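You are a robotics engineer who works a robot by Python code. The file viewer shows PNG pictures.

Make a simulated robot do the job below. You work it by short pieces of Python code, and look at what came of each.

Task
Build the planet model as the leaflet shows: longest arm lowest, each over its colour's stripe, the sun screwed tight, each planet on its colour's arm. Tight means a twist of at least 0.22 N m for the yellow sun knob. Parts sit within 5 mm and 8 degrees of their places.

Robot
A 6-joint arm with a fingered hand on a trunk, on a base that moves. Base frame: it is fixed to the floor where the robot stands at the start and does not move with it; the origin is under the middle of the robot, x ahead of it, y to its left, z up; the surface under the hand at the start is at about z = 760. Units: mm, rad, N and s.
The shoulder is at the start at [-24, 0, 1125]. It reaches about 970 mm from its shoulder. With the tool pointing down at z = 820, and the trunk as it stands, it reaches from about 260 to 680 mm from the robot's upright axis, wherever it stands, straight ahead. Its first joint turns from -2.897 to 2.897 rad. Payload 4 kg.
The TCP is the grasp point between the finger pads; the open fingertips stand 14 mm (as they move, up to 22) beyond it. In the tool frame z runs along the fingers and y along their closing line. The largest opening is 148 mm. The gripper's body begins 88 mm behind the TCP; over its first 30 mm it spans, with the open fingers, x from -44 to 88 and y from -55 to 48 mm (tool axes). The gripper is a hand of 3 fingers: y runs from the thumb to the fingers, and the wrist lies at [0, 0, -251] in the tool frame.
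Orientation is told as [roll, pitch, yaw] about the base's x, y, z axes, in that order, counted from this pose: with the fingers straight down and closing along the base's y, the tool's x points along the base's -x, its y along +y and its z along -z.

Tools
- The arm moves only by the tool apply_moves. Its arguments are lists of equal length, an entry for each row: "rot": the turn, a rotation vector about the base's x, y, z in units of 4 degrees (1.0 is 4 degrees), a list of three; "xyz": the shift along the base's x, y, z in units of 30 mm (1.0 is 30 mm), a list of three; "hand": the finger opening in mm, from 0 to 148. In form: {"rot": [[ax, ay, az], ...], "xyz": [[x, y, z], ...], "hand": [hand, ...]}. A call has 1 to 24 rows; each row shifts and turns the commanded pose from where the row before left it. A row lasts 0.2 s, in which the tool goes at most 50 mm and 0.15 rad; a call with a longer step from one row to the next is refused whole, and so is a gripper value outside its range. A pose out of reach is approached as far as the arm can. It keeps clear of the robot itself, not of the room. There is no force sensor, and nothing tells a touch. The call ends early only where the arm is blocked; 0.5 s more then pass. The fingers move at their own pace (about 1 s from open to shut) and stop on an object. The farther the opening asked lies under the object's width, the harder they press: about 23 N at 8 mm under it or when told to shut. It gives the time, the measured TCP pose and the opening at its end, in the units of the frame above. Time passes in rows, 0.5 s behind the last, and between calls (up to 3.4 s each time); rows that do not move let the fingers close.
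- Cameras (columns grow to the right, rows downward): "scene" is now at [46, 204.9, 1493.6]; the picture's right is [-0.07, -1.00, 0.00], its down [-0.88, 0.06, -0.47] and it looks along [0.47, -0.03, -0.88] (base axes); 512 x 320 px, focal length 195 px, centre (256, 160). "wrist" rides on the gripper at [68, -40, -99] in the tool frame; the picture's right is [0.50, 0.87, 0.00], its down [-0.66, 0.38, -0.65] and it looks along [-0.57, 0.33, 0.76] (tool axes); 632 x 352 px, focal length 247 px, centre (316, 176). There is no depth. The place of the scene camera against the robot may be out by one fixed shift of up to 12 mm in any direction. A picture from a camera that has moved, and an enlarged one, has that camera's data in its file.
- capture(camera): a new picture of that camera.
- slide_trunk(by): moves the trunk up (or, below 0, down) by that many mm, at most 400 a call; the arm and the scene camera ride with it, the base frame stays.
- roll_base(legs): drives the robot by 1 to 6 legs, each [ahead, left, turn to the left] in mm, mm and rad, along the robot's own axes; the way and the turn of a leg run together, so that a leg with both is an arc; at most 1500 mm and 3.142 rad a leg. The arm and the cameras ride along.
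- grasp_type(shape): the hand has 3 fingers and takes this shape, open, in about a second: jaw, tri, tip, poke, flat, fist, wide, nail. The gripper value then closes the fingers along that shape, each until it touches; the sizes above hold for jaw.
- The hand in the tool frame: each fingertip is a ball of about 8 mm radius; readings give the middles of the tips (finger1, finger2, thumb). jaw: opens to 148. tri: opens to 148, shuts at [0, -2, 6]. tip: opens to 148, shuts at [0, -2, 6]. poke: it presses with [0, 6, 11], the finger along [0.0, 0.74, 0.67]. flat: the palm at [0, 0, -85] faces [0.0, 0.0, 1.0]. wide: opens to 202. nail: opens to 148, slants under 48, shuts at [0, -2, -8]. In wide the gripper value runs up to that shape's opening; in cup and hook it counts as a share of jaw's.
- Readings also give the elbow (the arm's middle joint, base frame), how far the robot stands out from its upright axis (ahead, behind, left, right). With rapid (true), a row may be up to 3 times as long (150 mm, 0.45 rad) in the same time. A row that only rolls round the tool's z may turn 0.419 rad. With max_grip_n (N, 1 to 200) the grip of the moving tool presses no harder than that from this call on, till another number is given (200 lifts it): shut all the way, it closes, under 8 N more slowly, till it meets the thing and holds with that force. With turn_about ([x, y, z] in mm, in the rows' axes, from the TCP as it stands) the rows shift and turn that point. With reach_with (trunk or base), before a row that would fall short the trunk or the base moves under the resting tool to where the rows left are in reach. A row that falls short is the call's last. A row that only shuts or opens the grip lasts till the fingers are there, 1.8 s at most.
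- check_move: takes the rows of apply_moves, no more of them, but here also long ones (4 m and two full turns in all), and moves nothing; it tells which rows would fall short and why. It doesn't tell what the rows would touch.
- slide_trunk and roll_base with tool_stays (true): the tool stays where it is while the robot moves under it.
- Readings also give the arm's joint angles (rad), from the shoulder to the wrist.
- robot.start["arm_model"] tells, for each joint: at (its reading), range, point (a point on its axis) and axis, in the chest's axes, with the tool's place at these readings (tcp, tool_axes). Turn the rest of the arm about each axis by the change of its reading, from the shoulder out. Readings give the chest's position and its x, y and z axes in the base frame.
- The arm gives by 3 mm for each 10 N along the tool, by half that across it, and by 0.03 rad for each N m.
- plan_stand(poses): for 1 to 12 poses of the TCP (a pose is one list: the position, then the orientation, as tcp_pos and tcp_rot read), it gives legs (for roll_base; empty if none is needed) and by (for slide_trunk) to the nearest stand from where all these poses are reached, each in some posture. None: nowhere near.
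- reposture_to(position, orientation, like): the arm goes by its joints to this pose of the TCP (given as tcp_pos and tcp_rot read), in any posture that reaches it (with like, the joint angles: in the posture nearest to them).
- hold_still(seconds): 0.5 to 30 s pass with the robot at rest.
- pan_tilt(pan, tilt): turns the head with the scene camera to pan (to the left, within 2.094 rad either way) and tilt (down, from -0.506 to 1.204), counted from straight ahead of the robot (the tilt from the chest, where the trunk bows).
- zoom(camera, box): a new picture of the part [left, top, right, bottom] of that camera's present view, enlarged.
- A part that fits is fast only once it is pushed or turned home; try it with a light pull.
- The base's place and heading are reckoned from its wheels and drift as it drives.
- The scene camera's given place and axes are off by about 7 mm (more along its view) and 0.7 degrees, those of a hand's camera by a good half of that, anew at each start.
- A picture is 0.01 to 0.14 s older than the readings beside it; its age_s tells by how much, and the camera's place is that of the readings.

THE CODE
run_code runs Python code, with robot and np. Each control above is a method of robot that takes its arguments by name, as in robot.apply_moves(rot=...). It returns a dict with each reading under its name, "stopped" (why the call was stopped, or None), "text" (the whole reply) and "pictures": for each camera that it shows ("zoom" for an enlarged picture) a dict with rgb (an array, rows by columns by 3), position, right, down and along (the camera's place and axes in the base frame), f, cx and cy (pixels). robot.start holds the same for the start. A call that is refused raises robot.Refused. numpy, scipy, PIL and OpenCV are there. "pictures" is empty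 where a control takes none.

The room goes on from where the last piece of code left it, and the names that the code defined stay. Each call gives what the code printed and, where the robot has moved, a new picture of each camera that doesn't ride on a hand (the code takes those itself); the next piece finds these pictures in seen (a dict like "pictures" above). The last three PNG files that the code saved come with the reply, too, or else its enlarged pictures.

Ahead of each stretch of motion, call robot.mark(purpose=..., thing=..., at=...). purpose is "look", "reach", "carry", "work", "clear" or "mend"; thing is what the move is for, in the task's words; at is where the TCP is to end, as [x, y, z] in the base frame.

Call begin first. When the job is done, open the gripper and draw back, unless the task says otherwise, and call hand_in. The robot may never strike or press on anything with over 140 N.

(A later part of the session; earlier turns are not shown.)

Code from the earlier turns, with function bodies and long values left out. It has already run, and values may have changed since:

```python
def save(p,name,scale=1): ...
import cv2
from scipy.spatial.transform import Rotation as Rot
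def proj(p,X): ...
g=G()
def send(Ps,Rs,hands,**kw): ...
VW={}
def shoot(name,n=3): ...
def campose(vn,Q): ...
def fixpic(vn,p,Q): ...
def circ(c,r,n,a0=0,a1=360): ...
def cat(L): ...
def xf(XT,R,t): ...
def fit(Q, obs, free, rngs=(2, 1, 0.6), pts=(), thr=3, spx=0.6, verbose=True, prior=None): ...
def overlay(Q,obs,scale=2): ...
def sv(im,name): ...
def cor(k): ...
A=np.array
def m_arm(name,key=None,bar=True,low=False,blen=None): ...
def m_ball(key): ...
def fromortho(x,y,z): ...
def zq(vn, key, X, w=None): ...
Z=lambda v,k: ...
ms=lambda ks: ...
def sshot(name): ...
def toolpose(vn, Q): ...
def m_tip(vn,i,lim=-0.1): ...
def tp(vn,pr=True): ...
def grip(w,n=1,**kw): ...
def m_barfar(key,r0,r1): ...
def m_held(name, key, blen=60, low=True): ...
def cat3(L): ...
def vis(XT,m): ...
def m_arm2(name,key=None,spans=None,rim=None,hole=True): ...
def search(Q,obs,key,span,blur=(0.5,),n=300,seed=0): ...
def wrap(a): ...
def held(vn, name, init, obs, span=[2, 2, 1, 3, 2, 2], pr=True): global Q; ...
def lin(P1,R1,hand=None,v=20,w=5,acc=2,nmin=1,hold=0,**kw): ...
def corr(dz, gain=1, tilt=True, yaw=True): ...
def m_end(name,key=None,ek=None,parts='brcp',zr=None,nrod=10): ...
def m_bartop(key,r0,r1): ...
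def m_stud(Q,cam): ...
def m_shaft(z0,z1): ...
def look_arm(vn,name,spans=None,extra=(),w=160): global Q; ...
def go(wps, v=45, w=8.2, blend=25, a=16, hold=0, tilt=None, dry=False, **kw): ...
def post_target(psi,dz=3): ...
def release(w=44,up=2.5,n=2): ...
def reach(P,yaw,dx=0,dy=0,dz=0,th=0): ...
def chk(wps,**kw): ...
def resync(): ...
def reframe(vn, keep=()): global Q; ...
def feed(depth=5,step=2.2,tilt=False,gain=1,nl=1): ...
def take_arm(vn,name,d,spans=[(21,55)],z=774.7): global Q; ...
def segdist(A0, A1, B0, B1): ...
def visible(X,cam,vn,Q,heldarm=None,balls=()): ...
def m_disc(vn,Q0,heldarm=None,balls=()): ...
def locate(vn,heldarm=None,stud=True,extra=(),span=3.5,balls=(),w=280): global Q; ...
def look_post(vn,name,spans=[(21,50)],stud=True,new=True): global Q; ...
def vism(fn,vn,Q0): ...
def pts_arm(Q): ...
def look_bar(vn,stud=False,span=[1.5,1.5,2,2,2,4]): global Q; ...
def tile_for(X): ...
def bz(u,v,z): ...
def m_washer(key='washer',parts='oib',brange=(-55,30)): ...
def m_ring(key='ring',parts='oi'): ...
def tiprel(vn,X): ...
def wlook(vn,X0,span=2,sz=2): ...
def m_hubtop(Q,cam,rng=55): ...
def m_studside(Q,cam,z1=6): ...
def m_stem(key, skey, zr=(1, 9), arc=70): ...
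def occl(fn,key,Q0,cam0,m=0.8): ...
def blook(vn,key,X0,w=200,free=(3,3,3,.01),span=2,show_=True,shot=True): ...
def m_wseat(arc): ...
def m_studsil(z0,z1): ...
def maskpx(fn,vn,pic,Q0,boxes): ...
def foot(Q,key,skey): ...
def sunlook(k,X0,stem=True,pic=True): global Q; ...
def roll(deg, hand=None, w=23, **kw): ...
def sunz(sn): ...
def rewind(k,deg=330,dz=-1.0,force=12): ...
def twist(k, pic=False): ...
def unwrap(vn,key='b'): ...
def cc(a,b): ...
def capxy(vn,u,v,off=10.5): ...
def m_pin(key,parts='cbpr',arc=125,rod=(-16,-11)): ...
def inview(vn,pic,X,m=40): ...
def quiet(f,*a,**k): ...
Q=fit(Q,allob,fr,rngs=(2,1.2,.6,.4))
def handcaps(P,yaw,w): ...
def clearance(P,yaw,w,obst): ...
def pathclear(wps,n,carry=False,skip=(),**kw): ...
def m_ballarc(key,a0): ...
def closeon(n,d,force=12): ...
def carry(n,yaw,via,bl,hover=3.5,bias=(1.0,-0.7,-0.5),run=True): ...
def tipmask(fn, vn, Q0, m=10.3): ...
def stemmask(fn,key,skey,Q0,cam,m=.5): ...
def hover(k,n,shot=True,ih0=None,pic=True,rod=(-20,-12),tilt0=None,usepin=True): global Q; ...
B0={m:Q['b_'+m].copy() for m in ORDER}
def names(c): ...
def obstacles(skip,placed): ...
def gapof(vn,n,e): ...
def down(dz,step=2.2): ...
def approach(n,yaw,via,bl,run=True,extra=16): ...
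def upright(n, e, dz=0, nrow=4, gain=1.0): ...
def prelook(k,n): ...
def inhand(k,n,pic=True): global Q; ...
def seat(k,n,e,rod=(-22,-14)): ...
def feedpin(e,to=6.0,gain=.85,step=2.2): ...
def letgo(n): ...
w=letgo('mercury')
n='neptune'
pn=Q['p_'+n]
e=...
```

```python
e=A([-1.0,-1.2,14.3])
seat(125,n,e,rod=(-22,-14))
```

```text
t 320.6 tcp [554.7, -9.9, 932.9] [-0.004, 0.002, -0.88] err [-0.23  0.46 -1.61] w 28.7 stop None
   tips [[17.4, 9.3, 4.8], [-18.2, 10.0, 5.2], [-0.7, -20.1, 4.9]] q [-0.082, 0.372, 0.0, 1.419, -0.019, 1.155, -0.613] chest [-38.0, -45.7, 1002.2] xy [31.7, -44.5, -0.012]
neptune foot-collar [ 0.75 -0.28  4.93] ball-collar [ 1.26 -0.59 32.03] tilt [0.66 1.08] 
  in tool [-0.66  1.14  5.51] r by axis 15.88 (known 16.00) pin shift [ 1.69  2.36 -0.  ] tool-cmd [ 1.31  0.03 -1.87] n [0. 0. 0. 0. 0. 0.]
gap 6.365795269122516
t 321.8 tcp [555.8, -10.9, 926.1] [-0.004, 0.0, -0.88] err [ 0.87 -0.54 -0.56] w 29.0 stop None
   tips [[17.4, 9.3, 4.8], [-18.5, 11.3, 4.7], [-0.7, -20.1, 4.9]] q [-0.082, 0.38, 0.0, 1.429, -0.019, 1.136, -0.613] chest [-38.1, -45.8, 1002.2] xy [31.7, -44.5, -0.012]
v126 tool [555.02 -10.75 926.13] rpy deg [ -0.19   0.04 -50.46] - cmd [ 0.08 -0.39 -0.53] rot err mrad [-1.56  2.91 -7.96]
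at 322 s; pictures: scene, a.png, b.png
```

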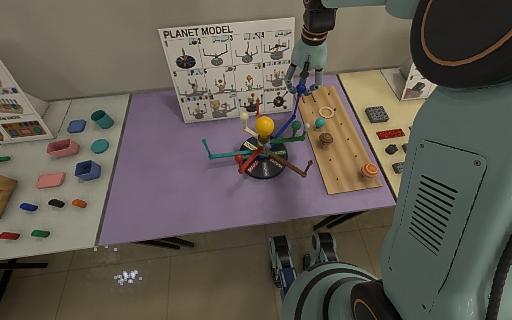

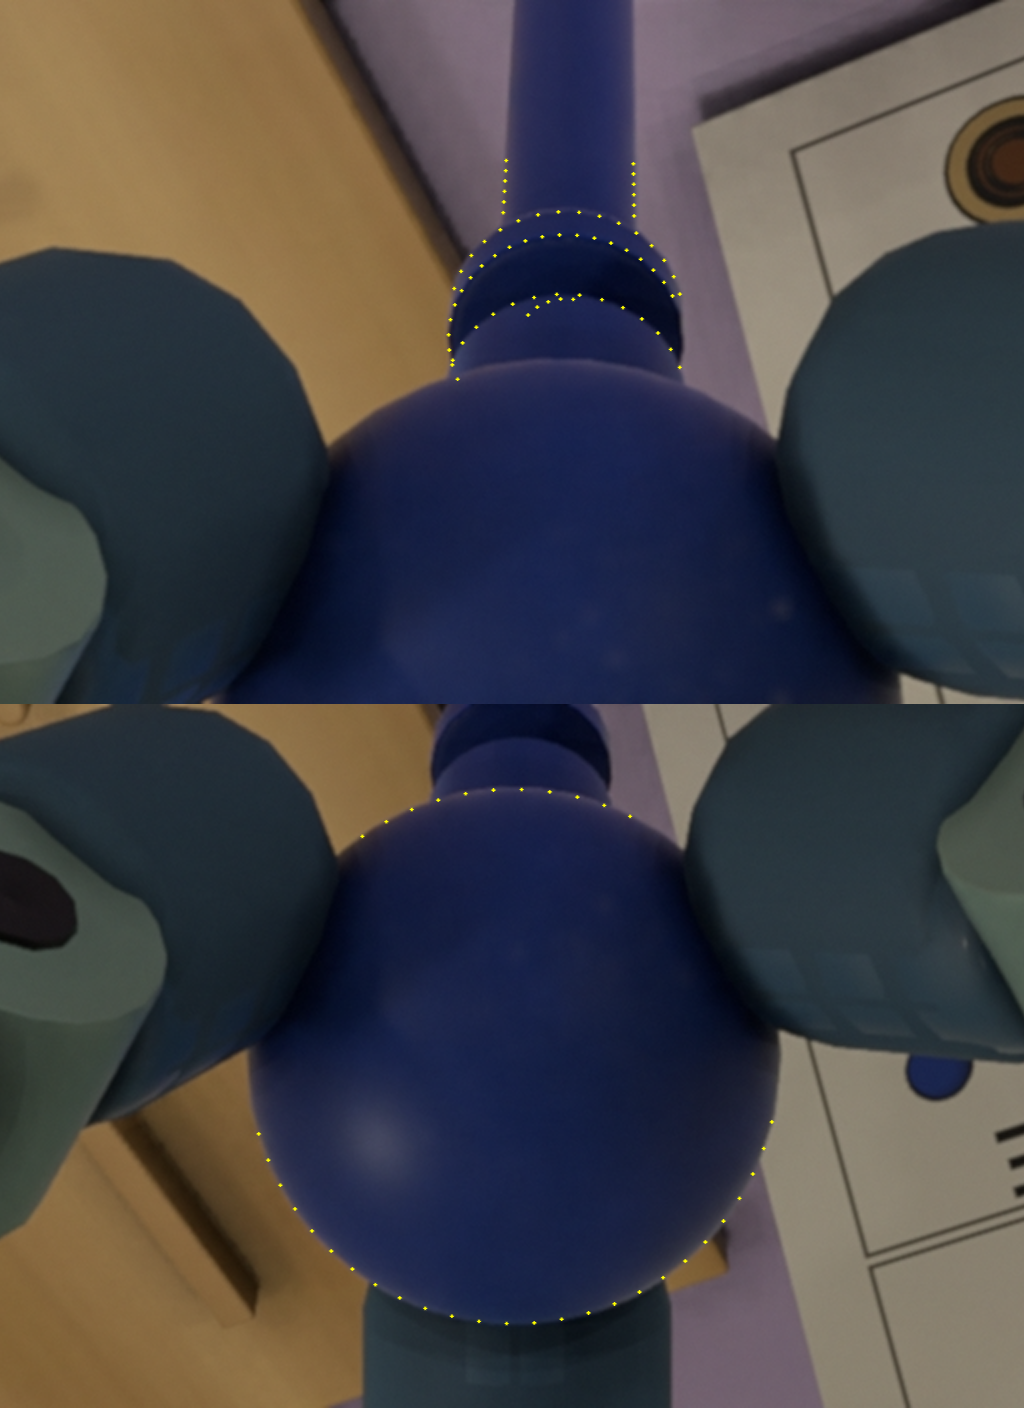

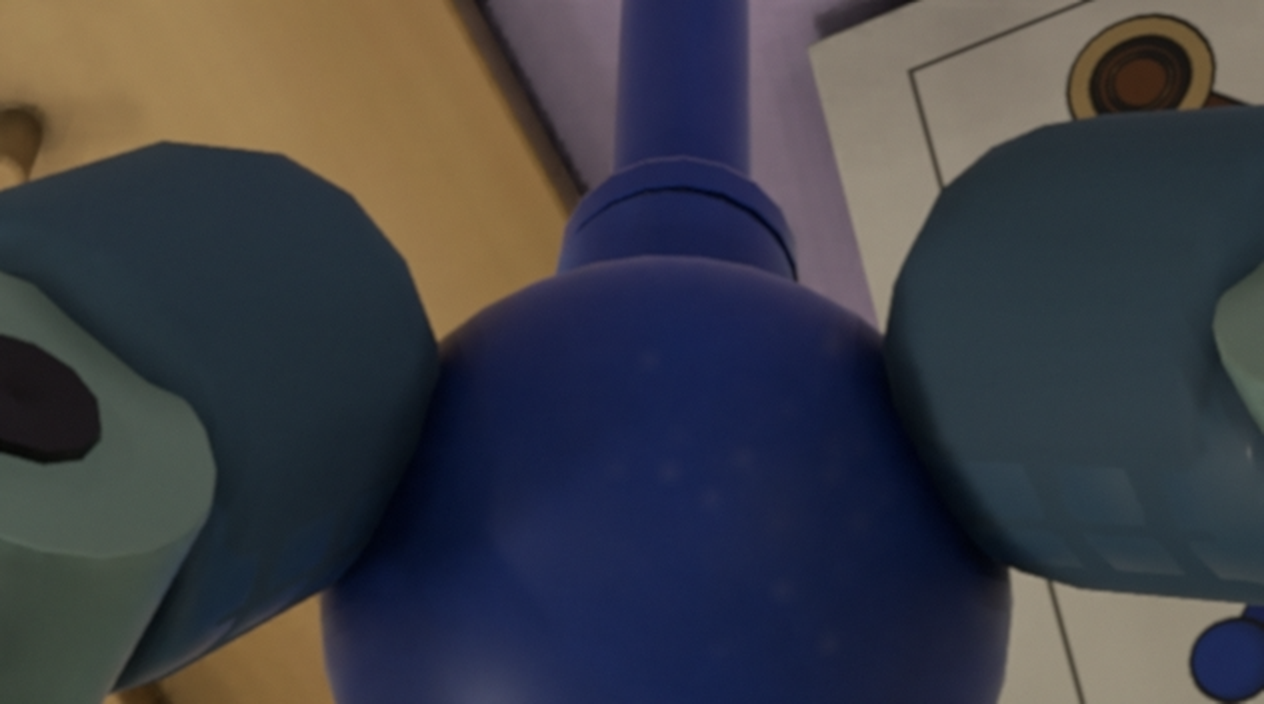

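```python
w=letgo('neptune');n='uranus'
if approach(n,-28,[[g.P[0],g.P[1],972,g.yaw,w],[517,-96,965,-30],[515,-97,880,-28]],[15,35,20]):
    d=prelook(127,n);print('correction',d)
    closeon(n,d*A([.6,.6,.7]),force=13)
    inhand(128,n)
```

```text
t 322.8 tcp [554.7, -10.8, 926.2] [-0.004, 0.0, -0.88] err [-0.23 -0.44 -1.46] w 47.7 stop None
   tips [[26.8, 15.4, 5.0], [-26.0, 15.8, 5.3], [0.2, -31.1, 5.3]] q [-0.082, 0.377, 0.0, 1.435, -0.019, 1.134, -0.613] chest [-37.9, -45.7, 1002.2] xy [31.7, -44.5, -0.012]
clearance (np.float64(3.8), 'neptune', array([555., -10., 931., -50.])) rows 12
12 every row is in reach
t 325.5 tcp [513.7, -95.2, 800.5] [0.002, -0.002, -0.492] err [-1.22  1.56 -1.69] w 49.6 stop None
   tips [[28.5, 17.0, 6.1], [-28.8, 17.3, 5.8], [-0.2, -33.9, 6.3]] q [0.091, 0.447, 0.0, 1.721, 0.031, 0.773, -1.203] chest [-37.9, -45.7, 1002.2] xy [31.7, -44.5, -0.012]
depth votes (z, xy, r) mm [0.   1.39 0.76] r 16.964139452947727 in tool [-0.6   0.5   5.15] tool-cmd [-1.06  0.56 -0.57]
correction [-0.05 -0.21  0.35]
t 327.0 tcp [513.6, -95.6, 800.8] [0.002, -0.003, -0.492] err [-1.29  1.28 -1.64] w 27.1 stop None
   tips [[18.7, 10.4, 5.4], [-18.5, 11.1, 6.1], [0.3, -20.1, 5.8]] q [0.091, 0.447, 0.0, 1.721, 0.03, 0.775, -1.203] chest [-37.9, -45.8, 1002.2] xy [31.7, -44.5, -0.012]
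held: in tool [-0.36  2.27  4.51] tilt [-2.44  0.92]
at 327 s; pictures: scene, a.png, b.png
```

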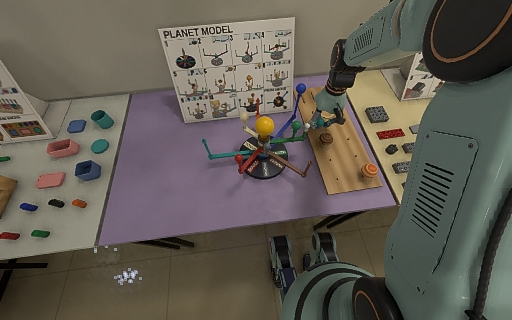

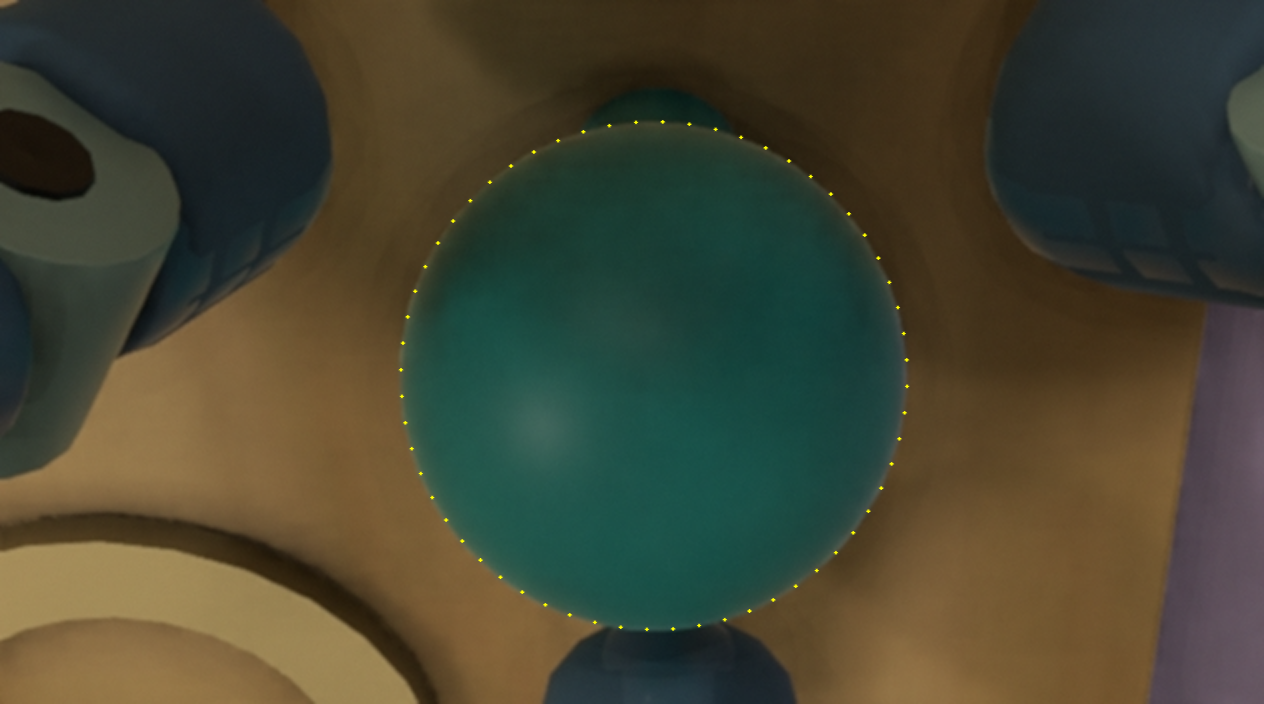

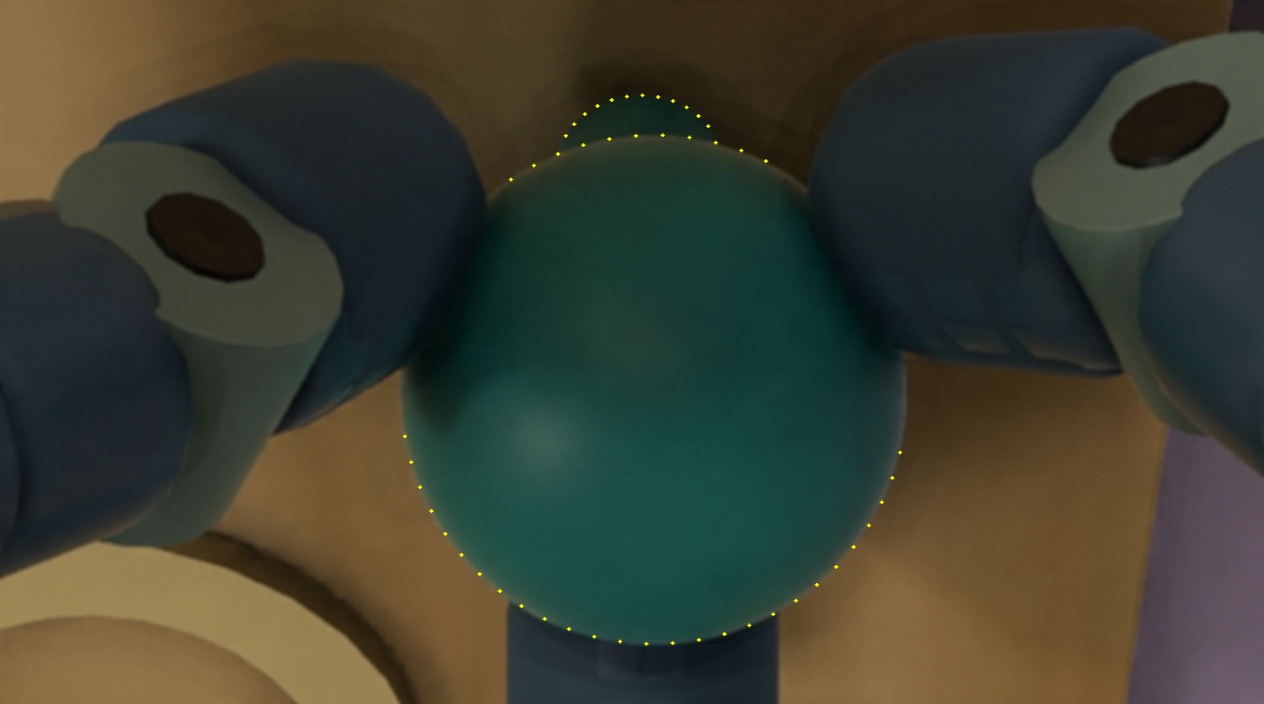

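```python
pn=Q['p_'+n]
if carry(n,-35,[[513,-97,890,-28],[492,-30,992,-30],[455,170,995,-33],[pn[0]+2,pn[1]-6,985,-35]],[30,40,50,22],bias=(1.0,0.2,-0.6)):
    e=hover(129,n,ih0=g.ih,tilt0=g.tilt,tspan=3,rod=(-22,-14))
```

```text
clearance (np.float64(26.7), 'saturn', array([515., -97., 805., -28.])) rows 20
20 every row is in reach
t 331.4 tcp [404.7, 288.9, 942.0] [0.001, 0.001, -0.614] err [-0.17 -0.67 -2.39] w 27.3 stop None
   tips [[18.7, 11.6, 5.5], [-19.3, 10.4, 5.0], [0.3, -20.1, 5.8]] q [-0.752, 0.325, 0.0, 1.553, -0.15, 1.121, -0.162] chest [-37.9, -45.7, 1002.2] xy [31.7, -44.5, -0.012]
uranus foot-collar [ 2.02 -0.85 14.7 ] ball-collar [ 2.45 -0.27 42.93] tilt [-1.18  0.88] 
  in tool [-0.25  2.34  3.92] r by axis 16.78 (known 17.00) pin shift [-0.49 -0.48  0.  ] tool-cmd [ 1.4  -2.33 -2.  ] n [-0.4 -0.1  0.3 -0.2 -0.7  0.6]
at 331 s; pictures: scene, a.png
```

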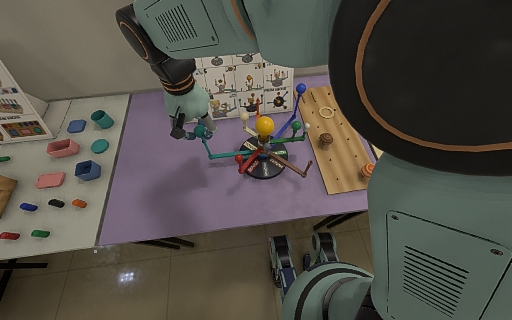

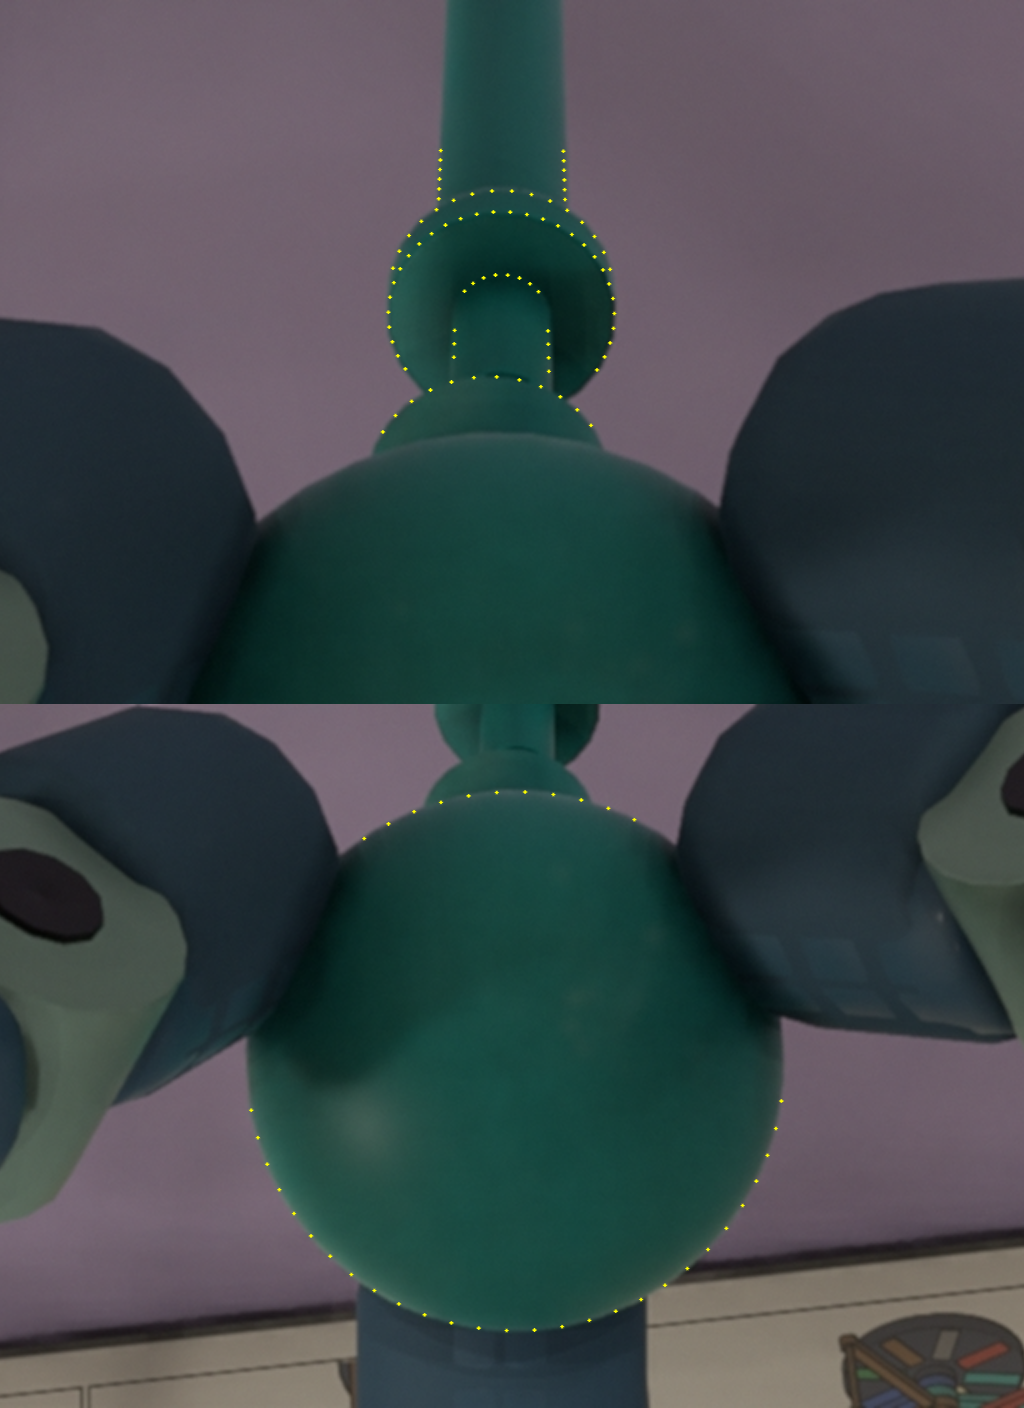

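```python
seat(130,n,e,rod=(-22,-14))
```

```text
t 333.1 tcp [404.3, 291.1, 933.6] [0.001, 0.001, -0.614] err [ 1.15  0.8  -2.09] w 27.3 stop None
   tips [[18.7, 11.6, 5.5], [-19.3, 10.4, 5.0], [0.3, -20.1, 5.8]] q [-0.754, 0.332, 0.0, 1.567, -0.152, 1.1, -0.157] chest [-37.9, -45.7, 1002.2] xy [31.7, -44.5, -0.012]
uranus foot-collar [0.34 0.2  6.1 ] ball-collar [ 0.85  0.81 34.34] tilt [-1.23  1.04] 
  in tool [-0.31  2.3   4.06] r by axis 16.76 (known 17.00) pin shift [-0.05 -0.09 -0.  ] tool-cmd [ 1.93 -1.51 -1.75] n [-2.1  0.3  0.2 -0.8 -0.4  0.3]
gap 6.662909860619518
t 334.2 tcp [403.3, 291.5, 926.5] [0.001, 0.001, -0.614] err [ 0.15  1.2  -0.61] w 27.3 stop None
   tips [[18.7, 11.6, 5.5], [-19.3, 10.4, 5.0], [0.3, -20.1, 5.8]] q [-0.754, 0.339, 0.0, 1.58, -0.154, 1.08, -0.154] chest [-38.0, -45.8, 1002.2] xy [31.7, -44.5, -0.012]
v131 tool [403.6  290.54 927.47] rpy deg [  0.17  -0.04 -35.14] - cmd [0.44 0.24 0.35] rot err mrad [ 2.02 -2.28 -2.38]
at 334 s; pictures: scene, a.png, b.png
```

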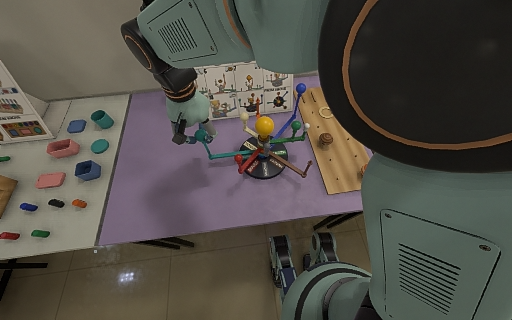

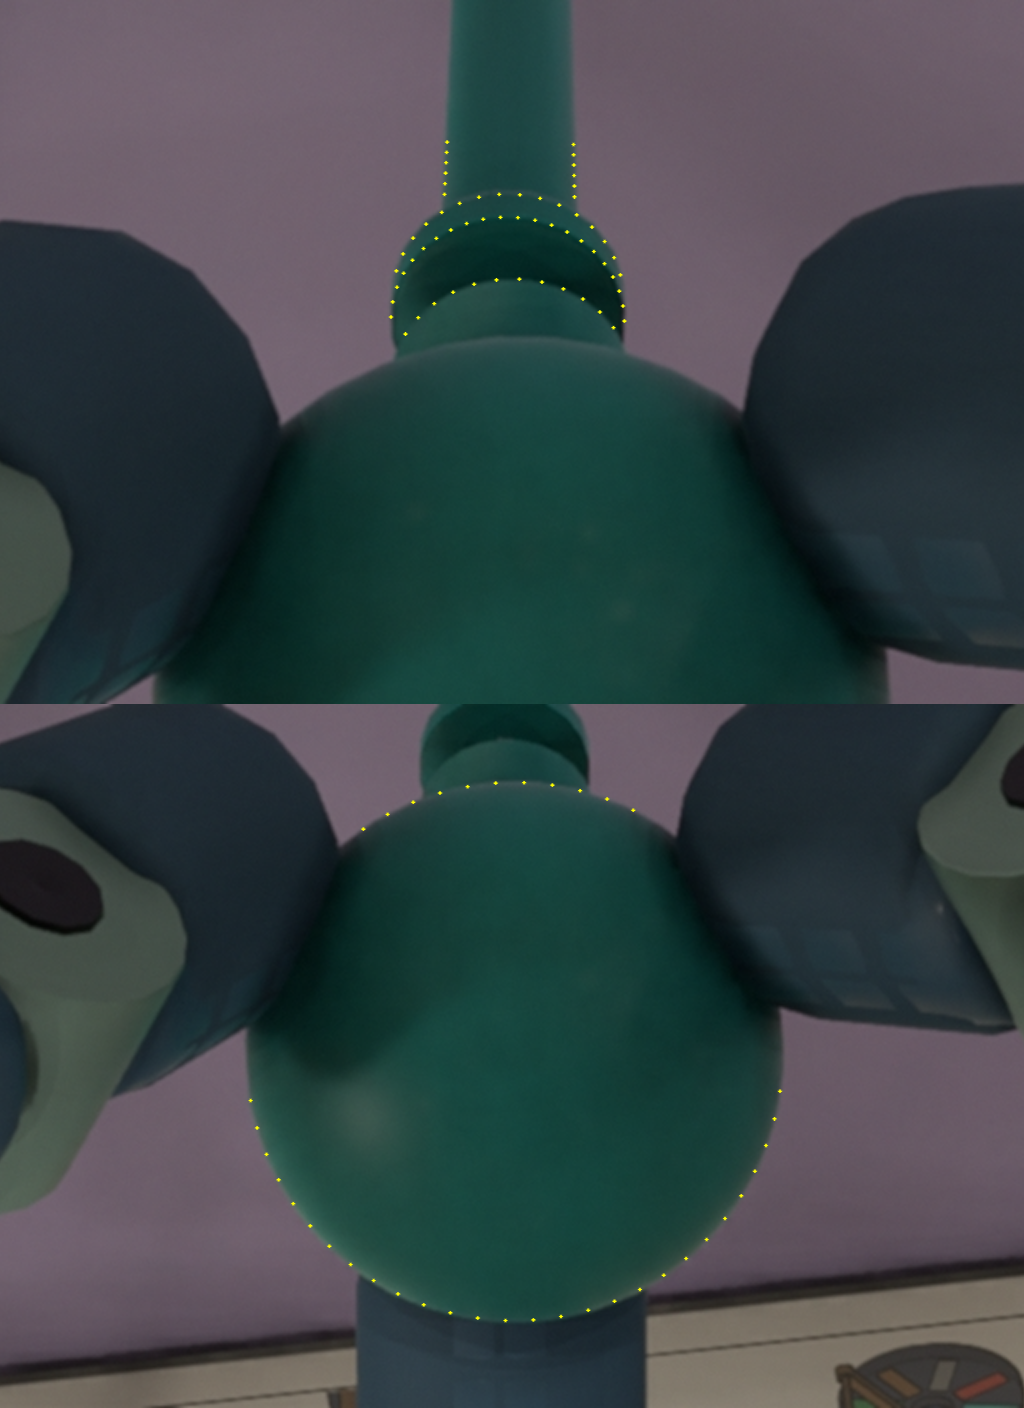

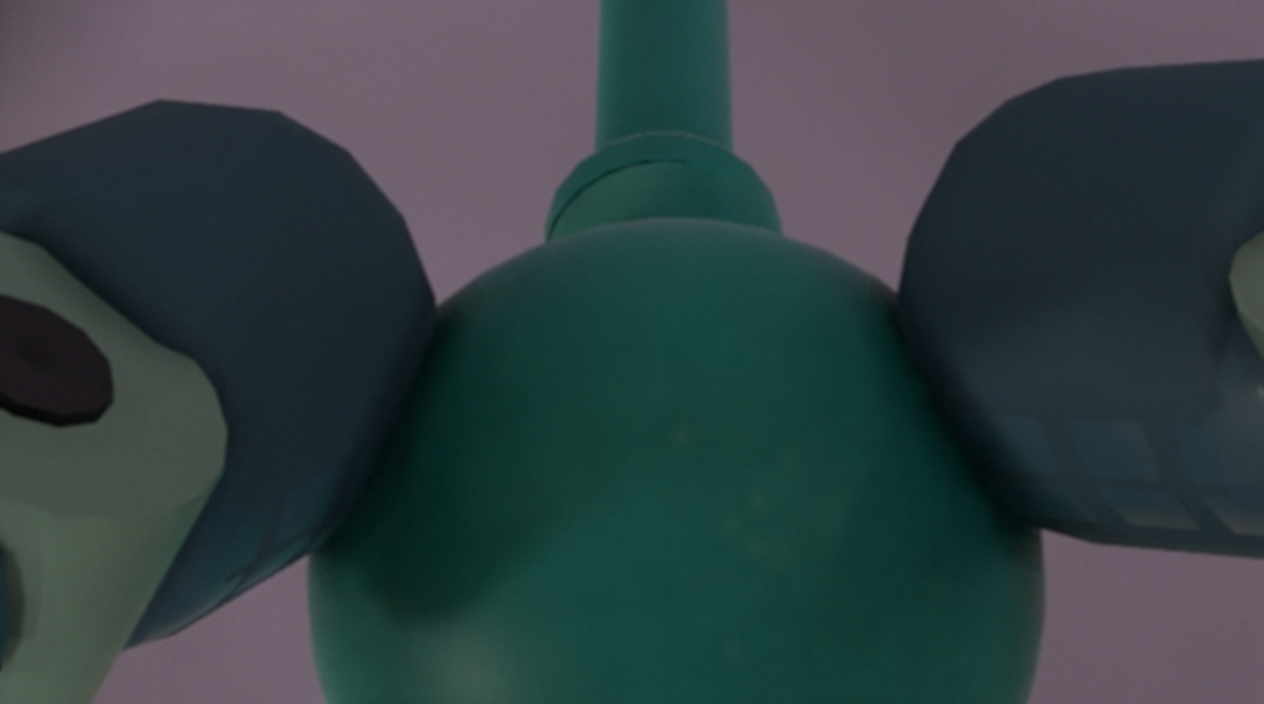

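```python
def crop(vn,X,w=130,s=4):
    fp=fixpic(vn,VW[vn]['mos'],Q);u,v=proj(fp,X);u=int(u);v=int(v);im=np.array(VW[vn]['mos']['rgb']).astype(np.uint8)
    im=cv2.copyMakeBorder(im,w,w,w,w,cv2.BORDER_CONSTANT);return cv2.resize(im[v:v+2*w,u:u+2*w],None,fx=s,fy=s,interpolation=cv2.INTER_CUBIC)
X=B0['saturn'][:3]
im=np.hstack([crop(v,X,130,2.4) for v in ['v71','v73','v95']]);sv(im,'a.png')
sshot('s131');Q['n_s131']=np.zeros(6);zs_=zq('s131','sat',X-[0,0,6],24);save(zs_,'b.png',2)
save(zq('s131','leaf',A([625,140,815]),50),'c.png',2)
```

```text
at 334 s; pictures: a.png, b.png, c.png
```

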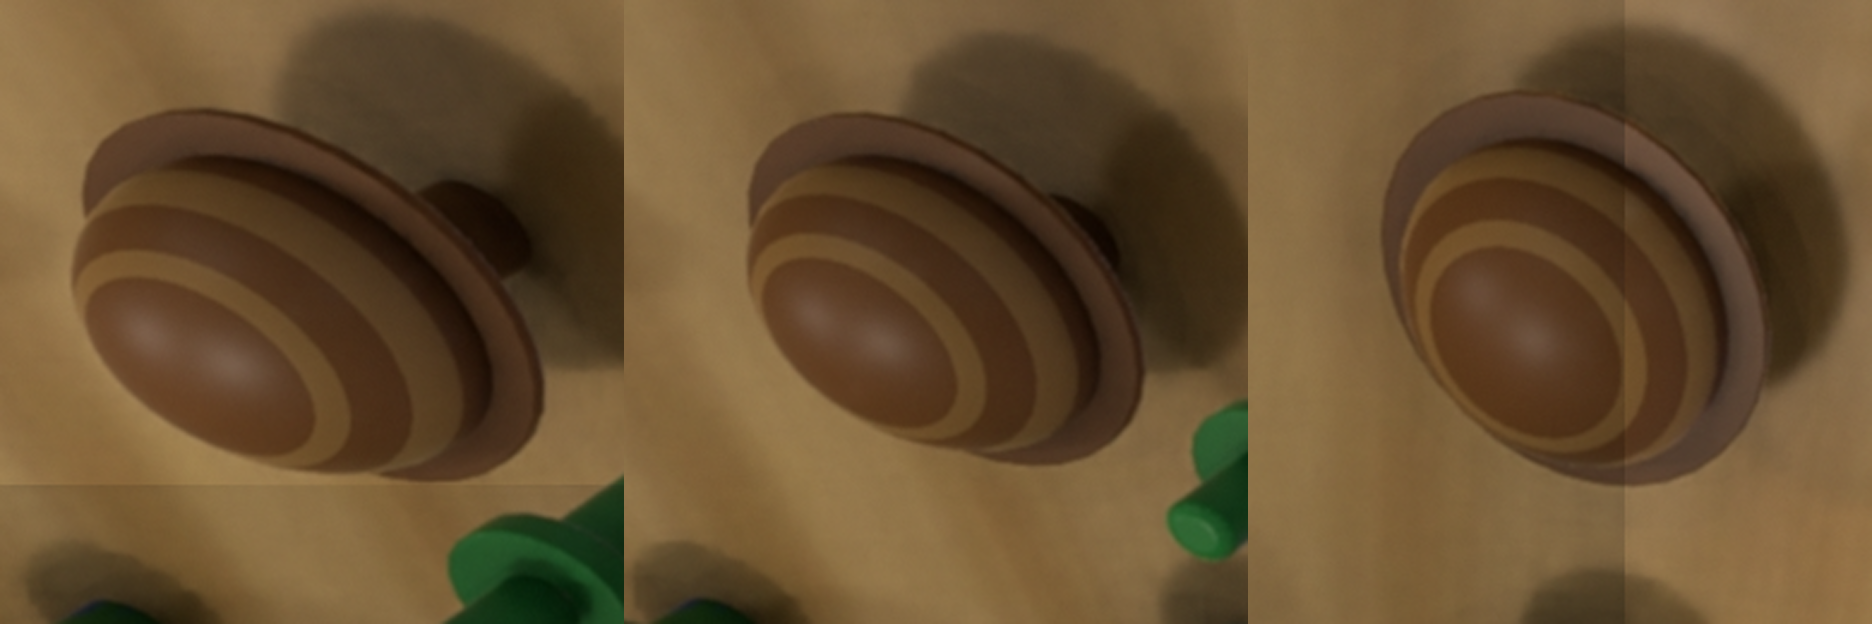

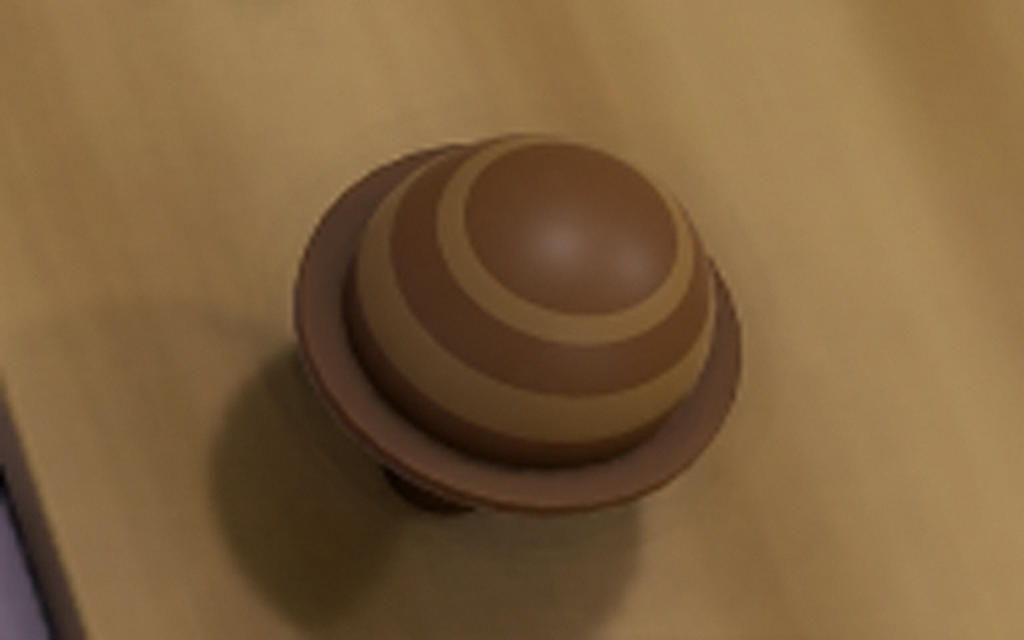

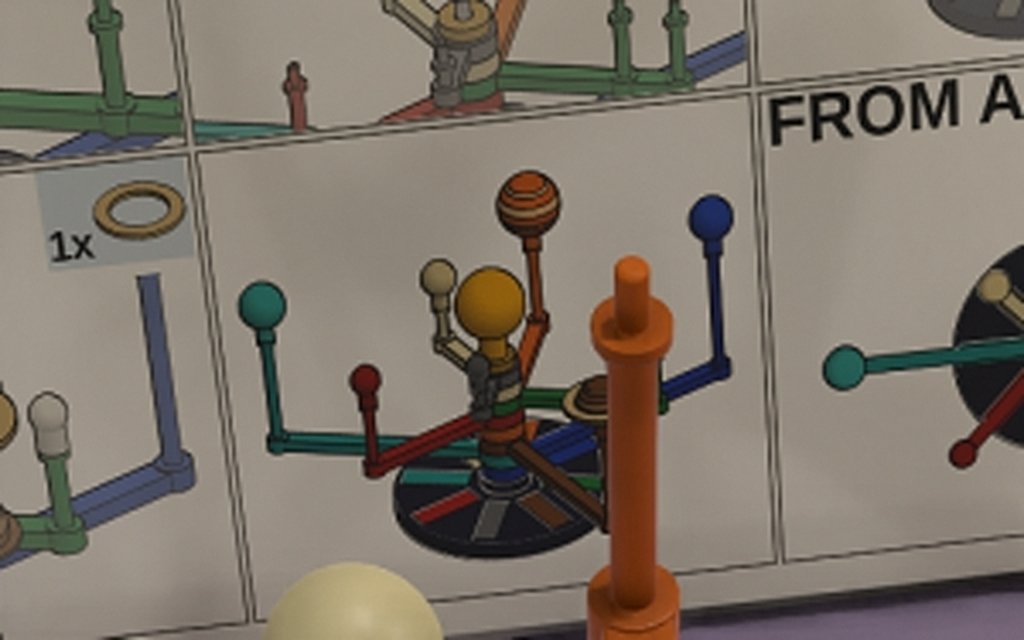

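```python
Q['b_saturn']=A([445.6,-103,799.3,19.,0,0]);Q['sat']=A([23.,-3.5,15.5,13.,7.5,2.])
def m_sat(parts='bfs',key='b_saturn',Q0=None,cam0=None):
    def geo(Q,cam):
        b=Q[key];r=b[3];rf,zf=Q['sat'][:2];R=Rot.from_rotvec(np.radians([b[4],b[5],0])).as_matrix();L=[circ([0,0,zf],rf,72)]+[circ([0,0,z],np.sqrt(max(r*r-z*z,1)),48) for z in Q['sat'][2:]]
        X,T=xf(cat(L),R,A(b[:3]))[:2];Xb,Tb=m_ball(key)(Q,cam)[:2];return np.vstack([X,Xb]),np.vstack([T,Tb]),R
    X,T,R=geo(Q0,cam0);b=Q0[key];c=A(b[:3]);d=X-cam0;d/=np.linalg.norm(d,axis=1)[:,None];idx=np.arange(len(X));ns=len(Q0['sat'])-2
    fl=idx<72;st=(idx>=72)&(idx<72+48*ns);bl=~fl&~st;nn=(X-c)/b[3];hid=(np.linalg.norm(np.cross(d,c-cam0),axis=1)<b[3]+.6)&(((X-c)*d).sum(1)>0)
    ok=(fl&~hid&('f' in parts))|(st&((nn*d).sum(1)<-.35)&('s' in parts))|(bl&((X-c)@R[:,2]>Q0['sat'][1]+2.5)&('b' in parts))
    return lambda Q,cam:geo(Q,cam)[:2]+(ok,)
Q['n_v95']=Q.get('n_v95',np.zeros(6))
views=[('v73',VW['v73']['mos']),('v95',VW['v95']['mos']),('v71',VW['v71']['mos']),('s131',zs_)]
mk=lambda Q0,parts:[(v,p,m_sat(parts,Q0=Q0,cam0=A(fixpic(v,p,Q0)['position']))) for v,p in views]
Q2=search(Q,mk(Q,'bf'),'b_saturn',[1.5,1.5,1.5,.6,.001,.001],blur=(2,.5));Q2=search(Q2,mk(Q2,'f'),'sat',[1.5,2.5,.001,.001,.001,.001],blur=(2,.5))
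nfree={'n_v73':[.5,.5,.5,2,2,2],'n_v95':[.5,.5,.5,2,2,2],'n_v71':[.7,.7,.7,3,3,3]}
Q2=fit(Q2,mk(Q2,'bf'),{'b_saturn':[2,2,2,1,2,2],'sat':[2,3,.001,.001,.001,.001],**nfree},rngs=(3,2,1))
for i in range(2,6):
    sp=[.001]*6;sp[i]=1.6;Q2=search(Q2,mk(Q2,'s'),'sat',sp,n=150)
Q2=fit(Q2,mk(Q2,'bfs'),{'b_saturn':[2,2,2,1,2,2],'sat':[2,3,1,1,1,1],**nfree},rngs=(1.5,1,.6))
o2=[('s131',zs_,occl(m_stem('b_saturn','st_saturn',arc=60),'b_saturn',Q2,A(fixpic('s131',zs_,Q2)['position']),4.2))]
sv(overlay(Q2,mk(Q2,'bfs')[3:]),'a.png')
```

```text
fit: [(64, 0.51), (76, 0.95), (64, 0.94), (71, 1.09)]
   b_saturn [ 445.31 -102.5   797.85   19.07    6.16    4.46] +- [0.55 0.42 0.9  0.14 0.28 0.29]
   sat [23.08  0.57 15.5  13.    7.5   2.  ] +- [0.08 0.24 0.   0.   0.   0.  ]
   n_v73 [-0.15 -0.11 -0.09  0.65 -1.15 -0.13] +- [0.42 0.41 0.45 1.56 1.4  1.65]
   n_v95 [ 0.4   0.14 -0.3  -0.28  0.67  0.24] +- [0.4  0.38 0.43 1.47 1.5  1.83]
   n_v71 [-0.57  0.32  0.48 -0.58  0.35 -1.63] +- [0.56 0.57 0.6  2.36 2.   2.38]
fit: [(129, 0.44), (131, 0.45), (121, 0.43), (122, 0.48)]
   b_saturn [ 444.4  -101.73  799.18   18.85    1.7     2.  ] +- [0.52 0.39 0.82 0.1  0.31 0.25]
   sat [22.54  1.08 15.08 13.1   8.39  2.75] +- [0.09 0.2  0.14 0.15 0.19 0.25]
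   n_v73 [-0.05 -0.12 -0.28  1.19 -1.44  0.02] +- [0.42 0.41 0.44 1.57 1.38 1.64]
   n_v95 [-0.12 -0.1   0.36 -0.6   0.52  0.33] +- [0.39 0.37 0.43 1.47 1.51 1.82]
   n_v71 [-0.14  0.35  0.04 -0.14 -0.05 -1.44] +- [0.55 0.56 0.59 2.32 1.97 2.34]
at 334 s; pictures: a.png
```

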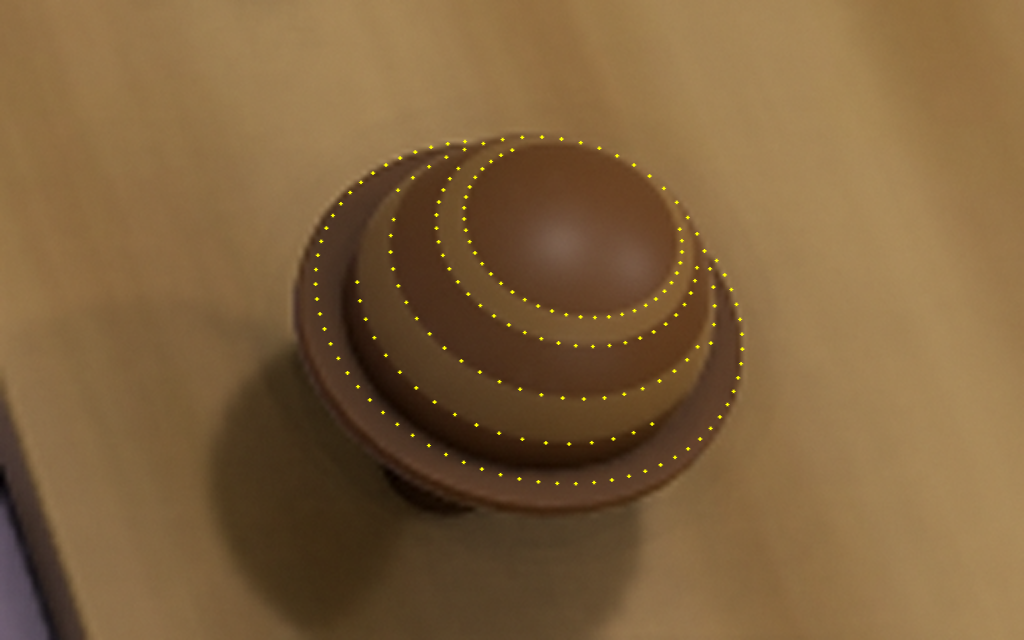

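```python
Q2['b_saturn'][4:]=0
Q2=fit(Q2,mk(Q2,'bs'),{'b_saturn':[2,2,2,1,.01,.01],'sat':[.001,.001,1,1,1,1],**nfree},rngs=(2,1,.6))
Q2['sat'][:2]=[23.5,-2.3]
Q2=search(Q2,mk(Q2,'f')[3:],'sat',[.7,1.2,.001,.001,.001,.001],blur=(2,.5))
Q2=fit(Q2,mk(Q2,'bfs'),{'b_saturn':[2,2,2,1,.5,.5],'sat':[2,3,1,1,1,1],**nfree},rngs=(2,1,.6))
Q2['st_saturn']=A([6.42,30.5])
def occl2(fn,Q0,cam0):
    # stem points hidden by Saturn's flange are left out
    X=fn(Q0,cam0)[0];b=Q0['b_saturn'];R=Rot.from_rotvec(np.radians([b[4],b[5],0])).as_matrix();Xl=(X-b[:3])@R;cl=(cam0-b[:3])@R
    t=(Q0['sat'][1]-1-cl[2])/(Xl[:,2]-cl[2]);ok=np.linalg.norm((cl+t[:,None]*(Xl-cl))[:,:2],axis=1)>Q0['sat'][0]+.5
    return lambda Q,cam:fn(Q,cam)[:2]+(ok,)
o2=[(v,p,occl2(m_stem('b_saturn','st_saturn',arc=85),Q2,A(fixpic(v,p,Q2)['position']))) for v,p in (views[2],views[3])]
Q2=fit(Q2,o2,{'st_saturn':[.01,3]},rngs=(3,2,1))
sv(overlay(Q2,mk(Q2,'bfs')[3:]+o2[1:]),'a.png')
```

```text
fit: [(122, 0.1), (142, 0.09), (120, 0.11), (128, 0.13)]
   b_saturn [ 444.88 -101.85  799.04   18.99    0.      0.  ] +- [0.48 0.37 0.76 0.09 0.01 0.01]
   sat [22.54  1.08 15.51 13.59  9.    3.36] +- [0.   0.   0.11 0.12 0.15 0.2 ]
   n_v73 [-0.05 -0.11 -0.23  0.44 -1.28  0.03] +- [0.41 0.4  0.44 1.57 1.37 1.63]
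   n_v95 [-0.13  0.    0.27 -0.47  0.43  0.16] +- [0.39 0.37 0.41 1.5  1.51 1.83]
   n_v71 [ 0.46  0.32 -0.19 -1.44 -0.37 -1.93] +- [0.52 0.55 0.58 2.28 1.94 2.3 ]
fit: [(186, 0.11), (218, 0.12), (176, 0.13), (190, 0.14)]
   b_saturn [ 444.96 -101.92  798.84   18.99    0.1     0.21] +- [0.42 0.31 0.66 0.07 0.13 0.13]
   sat [23.4  -1.83 15.51 13.59  8.99  3.37] +- [0.05 0.12 0.08 0.09 0.12 0.16]
   n_v73 [-0.02 -0.11 -0.22  0.23 -1.2   0.04] +- [0.39 0.4  0.42 1.49 1.34 1.6 ]
   n_v95 [-0.16  0.04  0.22 -0.44  0.48  0.25] +- [0.38 0.36 0.39 1.42 1.48 1.8 ]
   n_v71 [ 0.42  0.38 -0.08 -0.7  -0.15 -2.32] +- [0.47 0.54 0.55 2.06 1.9  2.21]
fit: [(22, 0.39), (12, 0.26)]
   st_saturn [ 6.42 30.09] +- [0.01 0.11]
at 334 s; pictures: a.png
```

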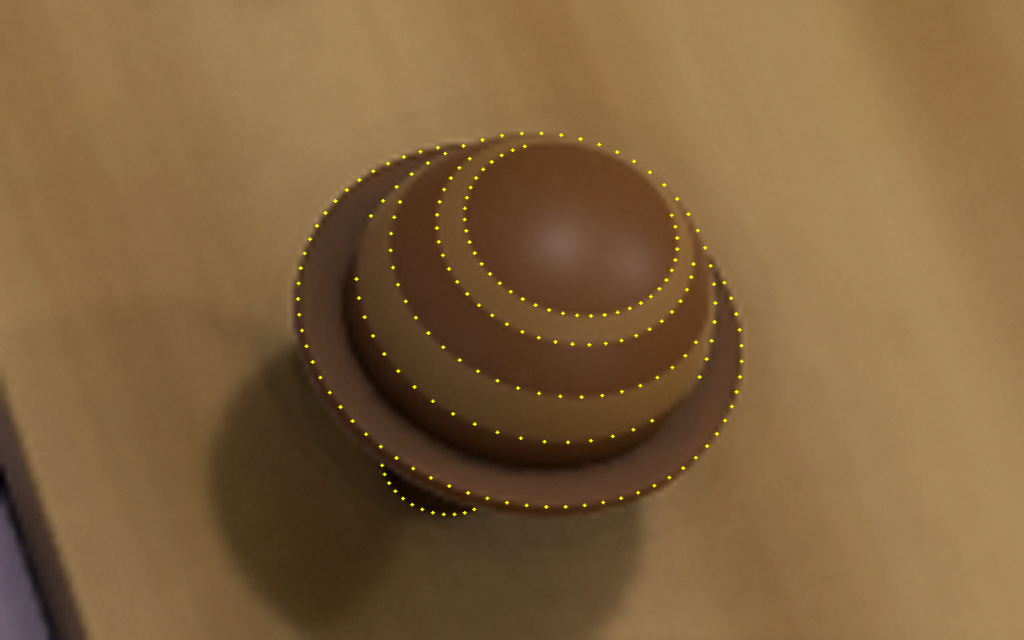

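```python
for k in ['b_saturn','sat','st_saturn']: Q[k]=Q2[k]
B0['saturn']=Q['b_saturn'][:4].copy()
def satfit(vn,X0,tilt0=(0,0),span=2,tspan=2,zsig=3):
    global Q
    Q['b_saturn']=np.r_[X0,18.99,tilt0];cw=campose(vn,Q)[0];p=zq(vn,'b',A(X0),190)
    mk=lambda Q0:[(vn,p,tipmask(m_sat('bfs',Q0=Q0,cam0=cw),vn,Q0))]
    Q=search(Q,mk(Q),'b_saturn',[span,span,span,.001,tspan,tspan],blur=(3,1),n=1500)
    Q=quiet(fit,Q,mk(Q),{'b_saturn':[3,3,zsig,.001,5,5]},rngs=(2,1,.6));Q=fit(Q,mk(Q),{'b_saturn':[3,3,zsig,.001,5,5]},rngs=(1,.6))
    P,R=toolpose(vn,Q);g.ih=R.T@(Q['b_saturn'][:3]-P);g.tilt=Q['b_saturn'][4:].copy();print('in tool',g.ih,'tilt',g.tilt,'tool-cmd',P-g.P);return mk(Q)
w=letgo('uranus');n='saturn'
b=B0[n];T=A(b[:3])+[0,0,2.8]-A([0.5,-0.5,-1.2]);w2=62
wps=[[g.P[0],g.P[1],985,g.yaw,w],[428,60,990,-22,w2],[445,-98,975,-12,w2],[T[0],T[1],T[2]+36,-12,w2],[T[0],T[1],T[2],-12,w2,10]];bl=[20,70,45,5]
c=pathclear(wps,n,blend=bl);chk(wps,blend=bl)
if c>1.5:
    robot.mark(purpose='reach',thing='saturn planet',at=[float(v) for v in T]);go(wps,blend=bl)
    shoot('v132',0);Q['n_v132']=np.zeros(6);ob=satfit('v132',b[:3],tspan=.5);sv(overlay(Q,ob),'a.png')
```

```text
t 335.3 tcp [403.9, 291.5, 927.1] [0.001, 0.001, -0.614] err [ 0.75  1.2  -1.01] w 49.5 stop None
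   tips [[27.6, 15.8, 6.1], [-27.4, 17.4, 6.1], [0.1, -33.1, 5.9]] q [-0.754, 0.34, 0.0, 1.578, -0.154, 1.082, -0.152] chest [-37.9, -45.7, 1002.2] xy [31.7, -44.5, -0.012]
clearance (np.float64(2.2), 'uranus', array([403., 290., 932., -35.])) rows 19
19 every row is in reach
t 339.6 tcp [444.7, -99.7, 802.5] [0.0, -0.002, -0.216] err [ 0.24  1.72 -0.34] w 62.0 stop None
   tips [[34.2, 20.7, 5.9], [-33.0, 18.9, 6.0], [0.0, -38.9, 6.2]] q [0.115, 0.314, 0.0, 1.977, 0.037, 0.654, -1.511] chest [-38.0, -45.7, 1002.2] xy [31.7, -44.5, -0.012]
fit: [(180, 0.2)]
   b_saturn [ 446.39 -102.49  798.12   18.99   -0.06    0.38] +- [0.09 0.04 0.12 0.   0.14 0.18]
in tool [-0.37  0.36  3.36] tilt [-0.06  0.38] tool-cmd [ 1.5  -1.34 -1.35]
at 340 s; pictures: scene, a.png
```

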